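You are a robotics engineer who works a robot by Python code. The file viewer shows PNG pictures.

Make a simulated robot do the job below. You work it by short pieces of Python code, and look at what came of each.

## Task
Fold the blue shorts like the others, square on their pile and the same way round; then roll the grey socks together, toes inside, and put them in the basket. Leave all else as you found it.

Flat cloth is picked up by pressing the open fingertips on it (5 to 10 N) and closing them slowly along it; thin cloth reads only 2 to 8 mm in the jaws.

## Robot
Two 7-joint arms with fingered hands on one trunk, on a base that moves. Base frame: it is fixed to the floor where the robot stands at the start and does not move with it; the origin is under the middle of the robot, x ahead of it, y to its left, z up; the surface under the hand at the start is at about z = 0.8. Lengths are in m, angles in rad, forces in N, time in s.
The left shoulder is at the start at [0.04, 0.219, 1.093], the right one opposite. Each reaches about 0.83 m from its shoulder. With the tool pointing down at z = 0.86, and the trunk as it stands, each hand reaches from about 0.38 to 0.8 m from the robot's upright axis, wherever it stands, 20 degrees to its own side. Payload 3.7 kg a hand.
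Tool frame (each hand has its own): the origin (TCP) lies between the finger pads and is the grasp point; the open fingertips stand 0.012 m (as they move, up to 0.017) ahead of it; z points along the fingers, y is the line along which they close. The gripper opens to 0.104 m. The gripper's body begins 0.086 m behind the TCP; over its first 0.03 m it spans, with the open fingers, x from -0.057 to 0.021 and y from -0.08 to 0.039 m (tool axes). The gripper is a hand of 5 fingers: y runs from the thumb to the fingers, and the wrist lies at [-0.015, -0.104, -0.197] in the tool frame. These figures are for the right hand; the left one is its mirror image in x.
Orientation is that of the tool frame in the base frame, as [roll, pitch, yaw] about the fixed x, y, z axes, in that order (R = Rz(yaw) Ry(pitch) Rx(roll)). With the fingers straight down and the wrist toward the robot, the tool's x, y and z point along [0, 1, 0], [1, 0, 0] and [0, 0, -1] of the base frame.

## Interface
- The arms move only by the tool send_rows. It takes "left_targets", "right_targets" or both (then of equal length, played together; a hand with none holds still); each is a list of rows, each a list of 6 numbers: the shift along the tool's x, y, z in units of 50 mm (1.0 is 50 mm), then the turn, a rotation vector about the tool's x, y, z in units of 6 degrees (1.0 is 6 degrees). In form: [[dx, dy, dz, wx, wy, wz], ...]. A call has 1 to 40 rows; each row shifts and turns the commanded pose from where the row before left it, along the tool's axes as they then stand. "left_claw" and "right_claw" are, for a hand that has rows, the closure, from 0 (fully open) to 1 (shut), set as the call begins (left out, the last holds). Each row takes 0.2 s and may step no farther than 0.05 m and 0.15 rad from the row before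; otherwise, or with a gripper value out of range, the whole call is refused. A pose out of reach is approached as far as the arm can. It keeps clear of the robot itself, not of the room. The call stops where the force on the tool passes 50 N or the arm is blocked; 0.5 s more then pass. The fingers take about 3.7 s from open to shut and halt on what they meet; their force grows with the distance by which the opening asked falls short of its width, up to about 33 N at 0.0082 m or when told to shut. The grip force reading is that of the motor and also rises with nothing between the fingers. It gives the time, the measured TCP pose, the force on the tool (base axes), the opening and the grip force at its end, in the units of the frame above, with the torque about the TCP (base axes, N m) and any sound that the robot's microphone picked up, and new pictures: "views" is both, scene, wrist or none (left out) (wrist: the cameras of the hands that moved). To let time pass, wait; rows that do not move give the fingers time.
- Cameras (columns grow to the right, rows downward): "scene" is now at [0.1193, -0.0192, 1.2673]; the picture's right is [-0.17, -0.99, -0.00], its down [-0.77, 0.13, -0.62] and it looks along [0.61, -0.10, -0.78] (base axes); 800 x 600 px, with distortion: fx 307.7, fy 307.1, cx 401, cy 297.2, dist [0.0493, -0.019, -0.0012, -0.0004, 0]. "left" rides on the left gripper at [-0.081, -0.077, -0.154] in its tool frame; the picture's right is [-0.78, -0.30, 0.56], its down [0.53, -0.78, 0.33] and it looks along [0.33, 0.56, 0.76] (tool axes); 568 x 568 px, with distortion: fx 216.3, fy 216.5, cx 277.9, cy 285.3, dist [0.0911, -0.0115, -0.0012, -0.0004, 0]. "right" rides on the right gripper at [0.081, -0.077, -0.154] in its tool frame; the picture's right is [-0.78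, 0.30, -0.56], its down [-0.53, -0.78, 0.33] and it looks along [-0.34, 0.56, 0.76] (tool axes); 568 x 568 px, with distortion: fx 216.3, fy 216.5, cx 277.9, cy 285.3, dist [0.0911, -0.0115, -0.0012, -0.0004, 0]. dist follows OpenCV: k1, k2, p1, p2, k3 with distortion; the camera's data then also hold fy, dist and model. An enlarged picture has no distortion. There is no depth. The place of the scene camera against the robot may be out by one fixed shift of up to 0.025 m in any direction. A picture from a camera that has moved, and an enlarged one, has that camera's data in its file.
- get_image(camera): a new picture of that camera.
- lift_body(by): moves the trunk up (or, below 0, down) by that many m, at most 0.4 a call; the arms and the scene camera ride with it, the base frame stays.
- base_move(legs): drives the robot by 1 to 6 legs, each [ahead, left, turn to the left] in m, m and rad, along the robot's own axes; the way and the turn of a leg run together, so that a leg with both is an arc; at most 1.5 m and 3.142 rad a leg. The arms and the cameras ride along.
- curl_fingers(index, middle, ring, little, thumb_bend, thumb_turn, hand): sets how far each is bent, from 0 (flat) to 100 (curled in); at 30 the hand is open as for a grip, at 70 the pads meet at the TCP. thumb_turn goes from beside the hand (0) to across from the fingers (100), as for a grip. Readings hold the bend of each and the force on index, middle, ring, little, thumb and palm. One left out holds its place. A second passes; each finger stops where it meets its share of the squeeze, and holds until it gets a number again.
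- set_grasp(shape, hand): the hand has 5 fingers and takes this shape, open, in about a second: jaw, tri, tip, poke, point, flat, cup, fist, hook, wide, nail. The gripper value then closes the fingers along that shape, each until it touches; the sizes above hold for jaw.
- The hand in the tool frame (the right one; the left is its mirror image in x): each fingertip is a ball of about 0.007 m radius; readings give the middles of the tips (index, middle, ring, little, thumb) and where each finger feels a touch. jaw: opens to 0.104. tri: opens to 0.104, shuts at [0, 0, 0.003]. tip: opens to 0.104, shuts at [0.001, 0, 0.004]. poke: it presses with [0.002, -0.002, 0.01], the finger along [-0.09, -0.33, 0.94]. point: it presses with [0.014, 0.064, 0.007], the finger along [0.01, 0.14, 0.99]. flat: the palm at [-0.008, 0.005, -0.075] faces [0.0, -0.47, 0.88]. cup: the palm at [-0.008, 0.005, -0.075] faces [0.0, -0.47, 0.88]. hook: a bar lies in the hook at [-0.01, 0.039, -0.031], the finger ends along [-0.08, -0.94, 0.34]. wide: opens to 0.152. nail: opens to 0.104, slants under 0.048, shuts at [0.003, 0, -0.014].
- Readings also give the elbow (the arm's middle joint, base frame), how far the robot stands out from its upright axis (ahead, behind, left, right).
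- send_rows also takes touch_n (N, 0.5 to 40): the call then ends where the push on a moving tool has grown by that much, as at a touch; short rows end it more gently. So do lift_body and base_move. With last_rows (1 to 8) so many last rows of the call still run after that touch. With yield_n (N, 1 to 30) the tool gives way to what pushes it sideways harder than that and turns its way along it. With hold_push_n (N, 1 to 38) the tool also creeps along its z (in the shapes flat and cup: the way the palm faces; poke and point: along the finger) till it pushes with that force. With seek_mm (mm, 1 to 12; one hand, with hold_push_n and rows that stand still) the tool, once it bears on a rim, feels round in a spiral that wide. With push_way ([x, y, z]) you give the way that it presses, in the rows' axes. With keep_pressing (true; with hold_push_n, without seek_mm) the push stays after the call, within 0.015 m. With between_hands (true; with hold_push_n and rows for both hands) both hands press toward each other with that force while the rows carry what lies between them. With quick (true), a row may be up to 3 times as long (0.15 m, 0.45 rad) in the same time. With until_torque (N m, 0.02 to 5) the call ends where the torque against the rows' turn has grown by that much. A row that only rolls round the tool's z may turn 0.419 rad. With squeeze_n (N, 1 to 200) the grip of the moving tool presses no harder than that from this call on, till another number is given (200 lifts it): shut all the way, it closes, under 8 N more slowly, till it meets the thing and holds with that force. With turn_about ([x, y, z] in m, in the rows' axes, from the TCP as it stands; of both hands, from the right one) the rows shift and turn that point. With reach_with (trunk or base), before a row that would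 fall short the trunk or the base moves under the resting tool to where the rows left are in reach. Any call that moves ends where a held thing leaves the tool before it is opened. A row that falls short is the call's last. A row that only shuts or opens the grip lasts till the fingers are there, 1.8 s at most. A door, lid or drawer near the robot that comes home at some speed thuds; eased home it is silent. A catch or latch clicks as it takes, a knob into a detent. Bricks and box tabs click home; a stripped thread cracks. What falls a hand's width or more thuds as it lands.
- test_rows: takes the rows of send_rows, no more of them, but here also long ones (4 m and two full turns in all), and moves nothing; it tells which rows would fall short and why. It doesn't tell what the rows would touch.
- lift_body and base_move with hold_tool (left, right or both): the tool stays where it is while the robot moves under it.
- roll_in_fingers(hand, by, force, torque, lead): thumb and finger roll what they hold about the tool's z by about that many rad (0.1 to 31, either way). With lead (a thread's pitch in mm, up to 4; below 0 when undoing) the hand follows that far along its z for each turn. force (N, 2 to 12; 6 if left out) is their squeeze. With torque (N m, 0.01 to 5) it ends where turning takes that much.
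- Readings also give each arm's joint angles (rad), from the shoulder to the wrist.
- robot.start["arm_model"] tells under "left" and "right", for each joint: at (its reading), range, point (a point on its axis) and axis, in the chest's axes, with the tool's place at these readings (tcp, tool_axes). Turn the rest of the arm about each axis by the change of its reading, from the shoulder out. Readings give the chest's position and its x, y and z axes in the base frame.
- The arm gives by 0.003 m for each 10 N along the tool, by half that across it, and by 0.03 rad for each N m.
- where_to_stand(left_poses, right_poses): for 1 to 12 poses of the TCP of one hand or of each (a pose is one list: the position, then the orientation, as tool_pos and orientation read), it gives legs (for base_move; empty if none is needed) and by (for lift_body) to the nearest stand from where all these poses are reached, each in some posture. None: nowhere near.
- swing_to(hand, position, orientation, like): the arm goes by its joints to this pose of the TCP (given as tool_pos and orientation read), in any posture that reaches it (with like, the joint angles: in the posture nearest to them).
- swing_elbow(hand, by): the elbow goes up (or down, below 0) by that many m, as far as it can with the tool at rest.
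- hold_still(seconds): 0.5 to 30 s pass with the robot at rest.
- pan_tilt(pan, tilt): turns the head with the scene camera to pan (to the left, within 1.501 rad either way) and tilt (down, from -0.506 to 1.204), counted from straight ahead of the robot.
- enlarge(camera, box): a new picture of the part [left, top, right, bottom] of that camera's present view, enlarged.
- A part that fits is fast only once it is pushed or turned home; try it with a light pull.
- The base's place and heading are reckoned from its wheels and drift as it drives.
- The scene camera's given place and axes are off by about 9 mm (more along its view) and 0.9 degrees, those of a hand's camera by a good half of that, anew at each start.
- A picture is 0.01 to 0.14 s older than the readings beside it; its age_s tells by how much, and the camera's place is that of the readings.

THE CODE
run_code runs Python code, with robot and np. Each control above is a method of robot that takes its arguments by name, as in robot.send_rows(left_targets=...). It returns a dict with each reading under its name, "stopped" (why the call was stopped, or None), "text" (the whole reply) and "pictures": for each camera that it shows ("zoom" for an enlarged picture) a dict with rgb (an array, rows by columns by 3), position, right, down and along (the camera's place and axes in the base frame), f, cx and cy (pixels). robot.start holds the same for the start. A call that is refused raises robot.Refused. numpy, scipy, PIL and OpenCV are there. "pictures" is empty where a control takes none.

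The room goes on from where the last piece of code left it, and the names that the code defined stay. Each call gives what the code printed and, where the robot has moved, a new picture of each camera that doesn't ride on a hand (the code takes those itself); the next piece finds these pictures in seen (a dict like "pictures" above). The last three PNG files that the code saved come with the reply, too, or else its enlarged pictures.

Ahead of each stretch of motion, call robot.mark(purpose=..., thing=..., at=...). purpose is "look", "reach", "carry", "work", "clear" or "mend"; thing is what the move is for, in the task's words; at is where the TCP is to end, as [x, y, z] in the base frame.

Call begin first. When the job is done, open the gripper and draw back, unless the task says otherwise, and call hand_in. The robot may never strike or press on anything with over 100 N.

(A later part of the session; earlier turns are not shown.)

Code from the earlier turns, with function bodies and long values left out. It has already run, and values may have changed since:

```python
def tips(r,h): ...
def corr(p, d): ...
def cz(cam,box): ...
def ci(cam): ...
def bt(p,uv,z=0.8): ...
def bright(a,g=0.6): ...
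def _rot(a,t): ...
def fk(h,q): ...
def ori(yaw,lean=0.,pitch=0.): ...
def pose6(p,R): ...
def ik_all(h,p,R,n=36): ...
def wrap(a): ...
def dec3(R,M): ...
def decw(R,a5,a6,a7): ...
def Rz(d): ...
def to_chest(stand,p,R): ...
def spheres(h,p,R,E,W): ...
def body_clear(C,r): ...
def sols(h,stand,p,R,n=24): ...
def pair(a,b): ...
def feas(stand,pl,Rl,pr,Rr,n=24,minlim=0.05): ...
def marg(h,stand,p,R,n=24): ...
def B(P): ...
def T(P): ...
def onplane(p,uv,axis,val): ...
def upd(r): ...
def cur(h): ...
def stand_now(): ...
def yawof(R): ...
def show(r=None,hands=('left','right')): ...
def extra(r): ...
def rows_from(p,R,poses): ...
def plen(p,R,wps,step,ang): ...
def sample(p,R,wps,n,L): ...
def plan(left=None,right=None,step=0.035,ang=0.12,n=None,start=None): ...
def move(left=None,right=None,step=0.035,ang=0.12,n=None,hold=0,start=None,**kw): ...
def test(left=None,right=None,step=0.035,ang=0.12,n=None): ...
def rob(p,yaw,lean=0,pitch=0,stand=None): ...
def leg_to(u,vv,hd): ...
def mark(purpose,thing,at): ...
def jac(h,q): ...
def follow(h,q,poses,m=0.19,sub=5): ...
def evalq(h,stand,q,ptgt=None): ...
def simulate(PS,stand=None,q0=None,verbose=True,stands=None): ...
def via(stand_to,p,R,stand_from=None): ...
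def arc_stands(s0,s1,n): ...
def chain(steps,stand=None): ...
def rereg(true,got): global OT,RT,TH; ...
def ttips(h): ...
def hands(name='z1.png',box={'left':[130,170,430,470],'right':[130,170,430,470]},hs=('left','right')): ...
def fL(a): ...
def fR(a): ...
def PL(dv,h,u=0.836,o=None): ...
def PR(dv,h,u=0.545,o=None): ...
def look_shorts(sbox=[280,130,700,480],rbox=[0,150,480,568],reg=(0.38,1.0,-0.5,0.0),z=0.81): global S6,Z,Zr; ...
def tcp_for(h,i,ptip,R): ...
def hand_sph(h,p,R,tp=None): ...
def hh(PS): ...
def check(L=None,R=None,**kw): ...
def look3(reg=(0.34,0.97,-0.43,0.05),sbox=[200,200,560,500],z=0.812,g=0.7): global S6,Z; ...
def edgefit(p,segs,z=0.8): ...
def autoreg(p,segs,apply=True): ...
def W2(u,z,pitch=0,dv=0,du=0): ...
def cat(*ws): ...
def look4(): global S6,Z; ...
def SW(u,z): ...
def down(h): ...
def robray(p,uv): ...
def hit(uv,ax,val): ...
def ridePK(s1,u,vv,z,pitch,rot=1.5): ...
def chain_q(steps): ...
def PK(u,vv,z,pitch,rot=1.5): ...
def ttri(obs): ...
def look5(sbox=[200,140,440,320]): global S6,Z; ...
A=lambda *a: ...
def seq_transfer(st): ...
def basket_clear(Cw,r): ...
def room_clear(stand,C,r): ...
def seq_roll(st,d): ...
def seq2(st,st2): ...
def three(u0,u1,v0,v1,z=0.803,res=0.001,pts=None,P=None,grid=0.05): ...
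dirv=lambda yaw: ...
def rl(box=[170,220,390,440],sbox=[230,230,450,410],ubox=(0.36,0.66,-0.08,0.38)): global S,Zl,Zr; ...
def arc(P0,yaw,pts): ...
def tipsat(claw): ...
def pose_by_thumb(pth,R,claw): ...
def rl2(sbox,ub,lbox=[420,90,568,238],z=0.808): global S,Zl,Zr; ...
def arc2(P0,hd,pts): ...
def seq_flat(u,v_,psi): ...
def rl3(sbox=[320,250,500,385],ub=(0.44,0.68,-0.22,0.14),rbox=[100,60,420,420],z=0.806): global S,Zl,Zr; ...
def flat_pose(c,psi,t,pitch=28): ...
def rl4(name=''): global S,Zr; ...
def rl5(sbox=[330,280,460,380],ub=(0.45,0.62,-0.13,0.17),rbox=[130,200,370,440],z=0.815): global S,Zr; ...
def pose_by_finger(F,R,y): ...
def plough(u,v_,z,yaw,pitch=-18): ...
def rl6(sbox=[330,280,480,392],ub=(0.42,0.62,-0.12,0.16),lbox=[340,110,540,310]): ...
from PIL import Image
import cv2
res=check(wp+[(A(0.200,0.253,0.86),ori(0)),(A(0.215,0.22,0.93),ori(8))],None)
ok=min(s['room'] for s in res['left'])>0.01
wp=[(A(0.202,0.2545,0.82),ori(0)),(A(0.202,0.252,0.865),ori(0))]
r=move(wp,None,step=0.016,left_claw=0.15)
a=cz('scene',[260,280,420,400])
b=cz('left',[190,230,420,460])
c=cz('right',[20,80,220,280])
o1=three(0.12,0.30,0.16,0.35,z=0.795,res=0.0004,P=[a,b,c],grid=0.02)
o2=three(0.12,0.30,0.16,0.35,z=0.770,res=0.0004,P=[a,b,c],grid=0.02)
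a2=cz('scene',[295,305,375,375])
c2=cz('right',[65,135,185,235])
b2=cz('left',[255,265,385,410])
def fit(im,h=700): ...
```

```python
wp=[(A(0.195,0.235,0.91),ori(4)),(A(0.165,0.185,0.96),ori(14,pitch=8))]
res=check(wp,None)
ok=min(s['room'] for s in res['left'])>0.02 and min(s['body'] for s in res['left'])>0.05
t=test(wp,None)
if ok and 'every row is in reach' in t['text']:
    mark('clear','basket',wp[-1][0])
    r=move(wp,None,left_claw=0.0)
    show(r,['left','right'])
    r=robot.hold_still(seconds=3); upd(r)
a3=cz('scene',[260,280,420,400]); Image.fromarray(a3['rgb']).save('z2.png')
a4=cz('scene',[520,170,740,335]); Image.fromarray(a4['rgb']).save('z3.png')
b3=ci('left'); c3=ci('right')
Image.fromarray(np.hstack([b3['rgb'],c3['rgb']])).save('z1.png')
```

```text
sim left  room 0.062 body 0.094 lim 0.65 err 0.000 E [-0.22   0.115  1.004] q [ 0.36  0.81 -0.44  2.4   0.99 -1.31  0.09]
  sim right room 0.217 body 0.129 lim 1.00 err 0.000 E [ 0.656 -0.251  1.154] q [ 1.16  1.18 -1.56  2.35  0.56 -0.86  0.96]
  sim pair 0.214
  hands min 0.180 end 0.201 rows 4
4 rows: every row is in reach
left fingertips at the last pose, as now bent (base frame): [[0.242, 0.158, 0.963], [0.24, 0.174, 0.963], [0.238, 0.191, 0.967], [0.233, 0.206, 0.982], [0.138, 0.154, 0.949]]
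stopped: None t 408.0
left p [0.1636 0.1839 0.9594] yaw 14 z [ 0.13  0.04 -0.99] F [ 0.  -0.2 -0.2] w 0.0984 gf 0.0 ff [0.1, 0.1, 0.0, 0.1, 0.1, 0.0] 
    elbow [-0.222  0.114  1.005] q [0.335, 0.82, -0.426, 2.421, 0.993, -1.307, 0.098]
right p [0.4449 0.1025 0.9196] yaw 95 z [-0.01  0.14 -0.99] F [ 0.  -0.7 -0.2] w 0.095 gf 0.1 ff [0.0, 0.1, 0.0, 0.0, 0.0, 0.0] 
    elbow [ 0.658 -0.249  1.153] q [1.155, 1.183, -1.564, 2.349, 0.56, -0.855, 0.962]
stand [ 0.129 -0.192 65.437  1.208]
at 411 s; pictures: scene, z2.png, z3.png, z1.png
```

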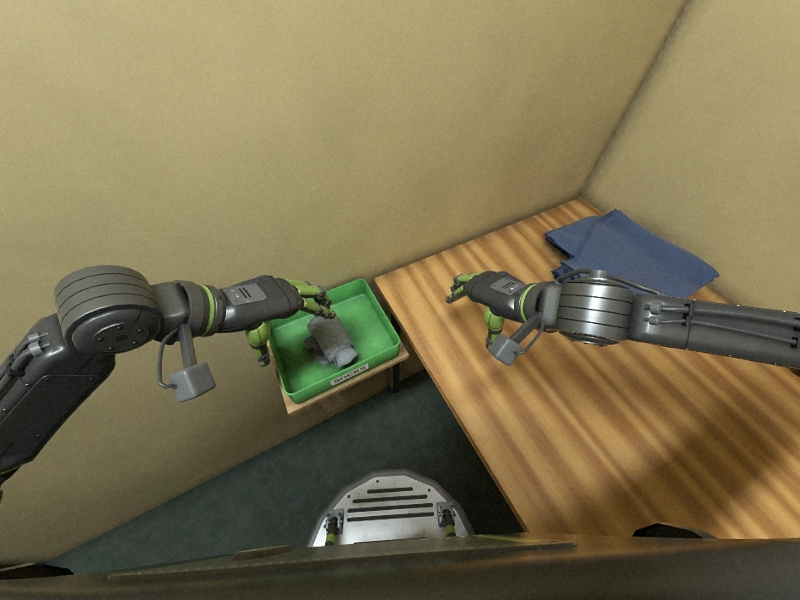

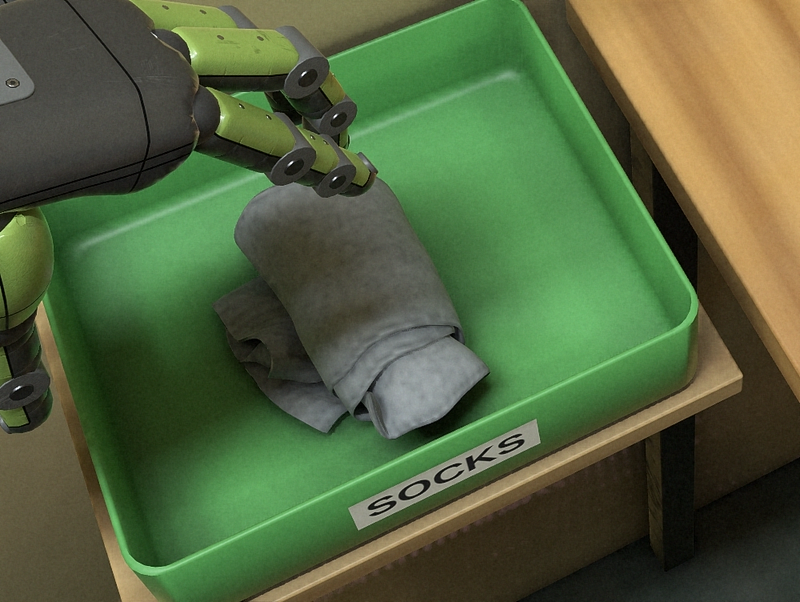

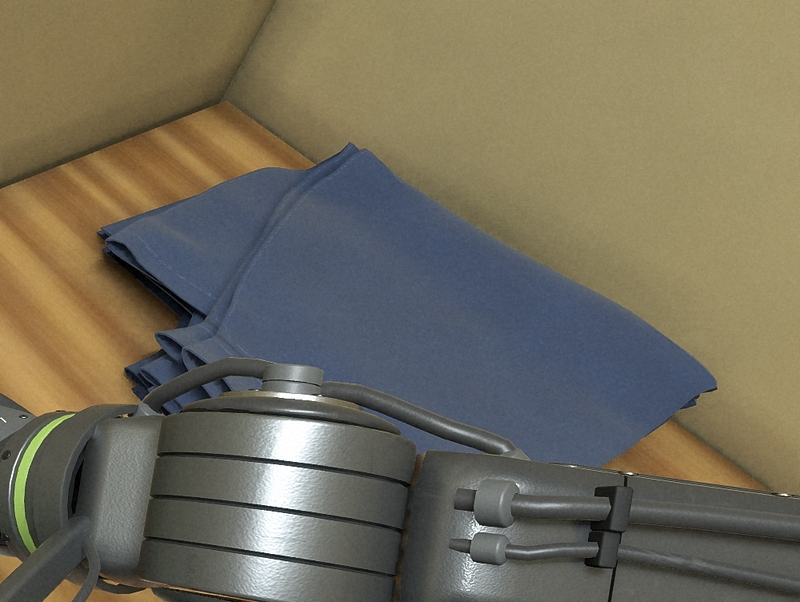

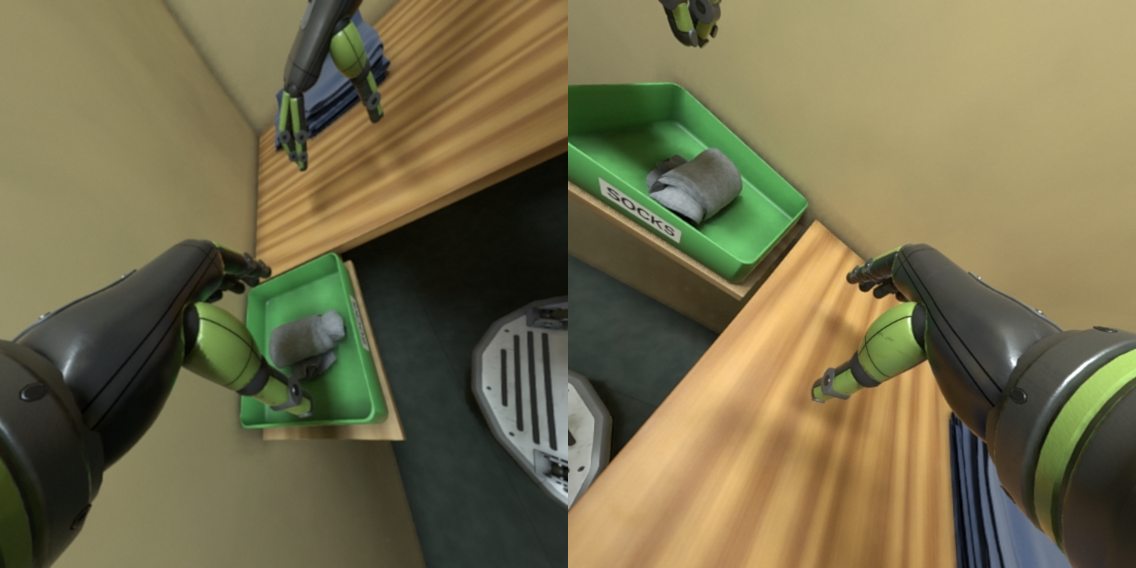

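Request:
hand_in()

```text
Handed in.
```

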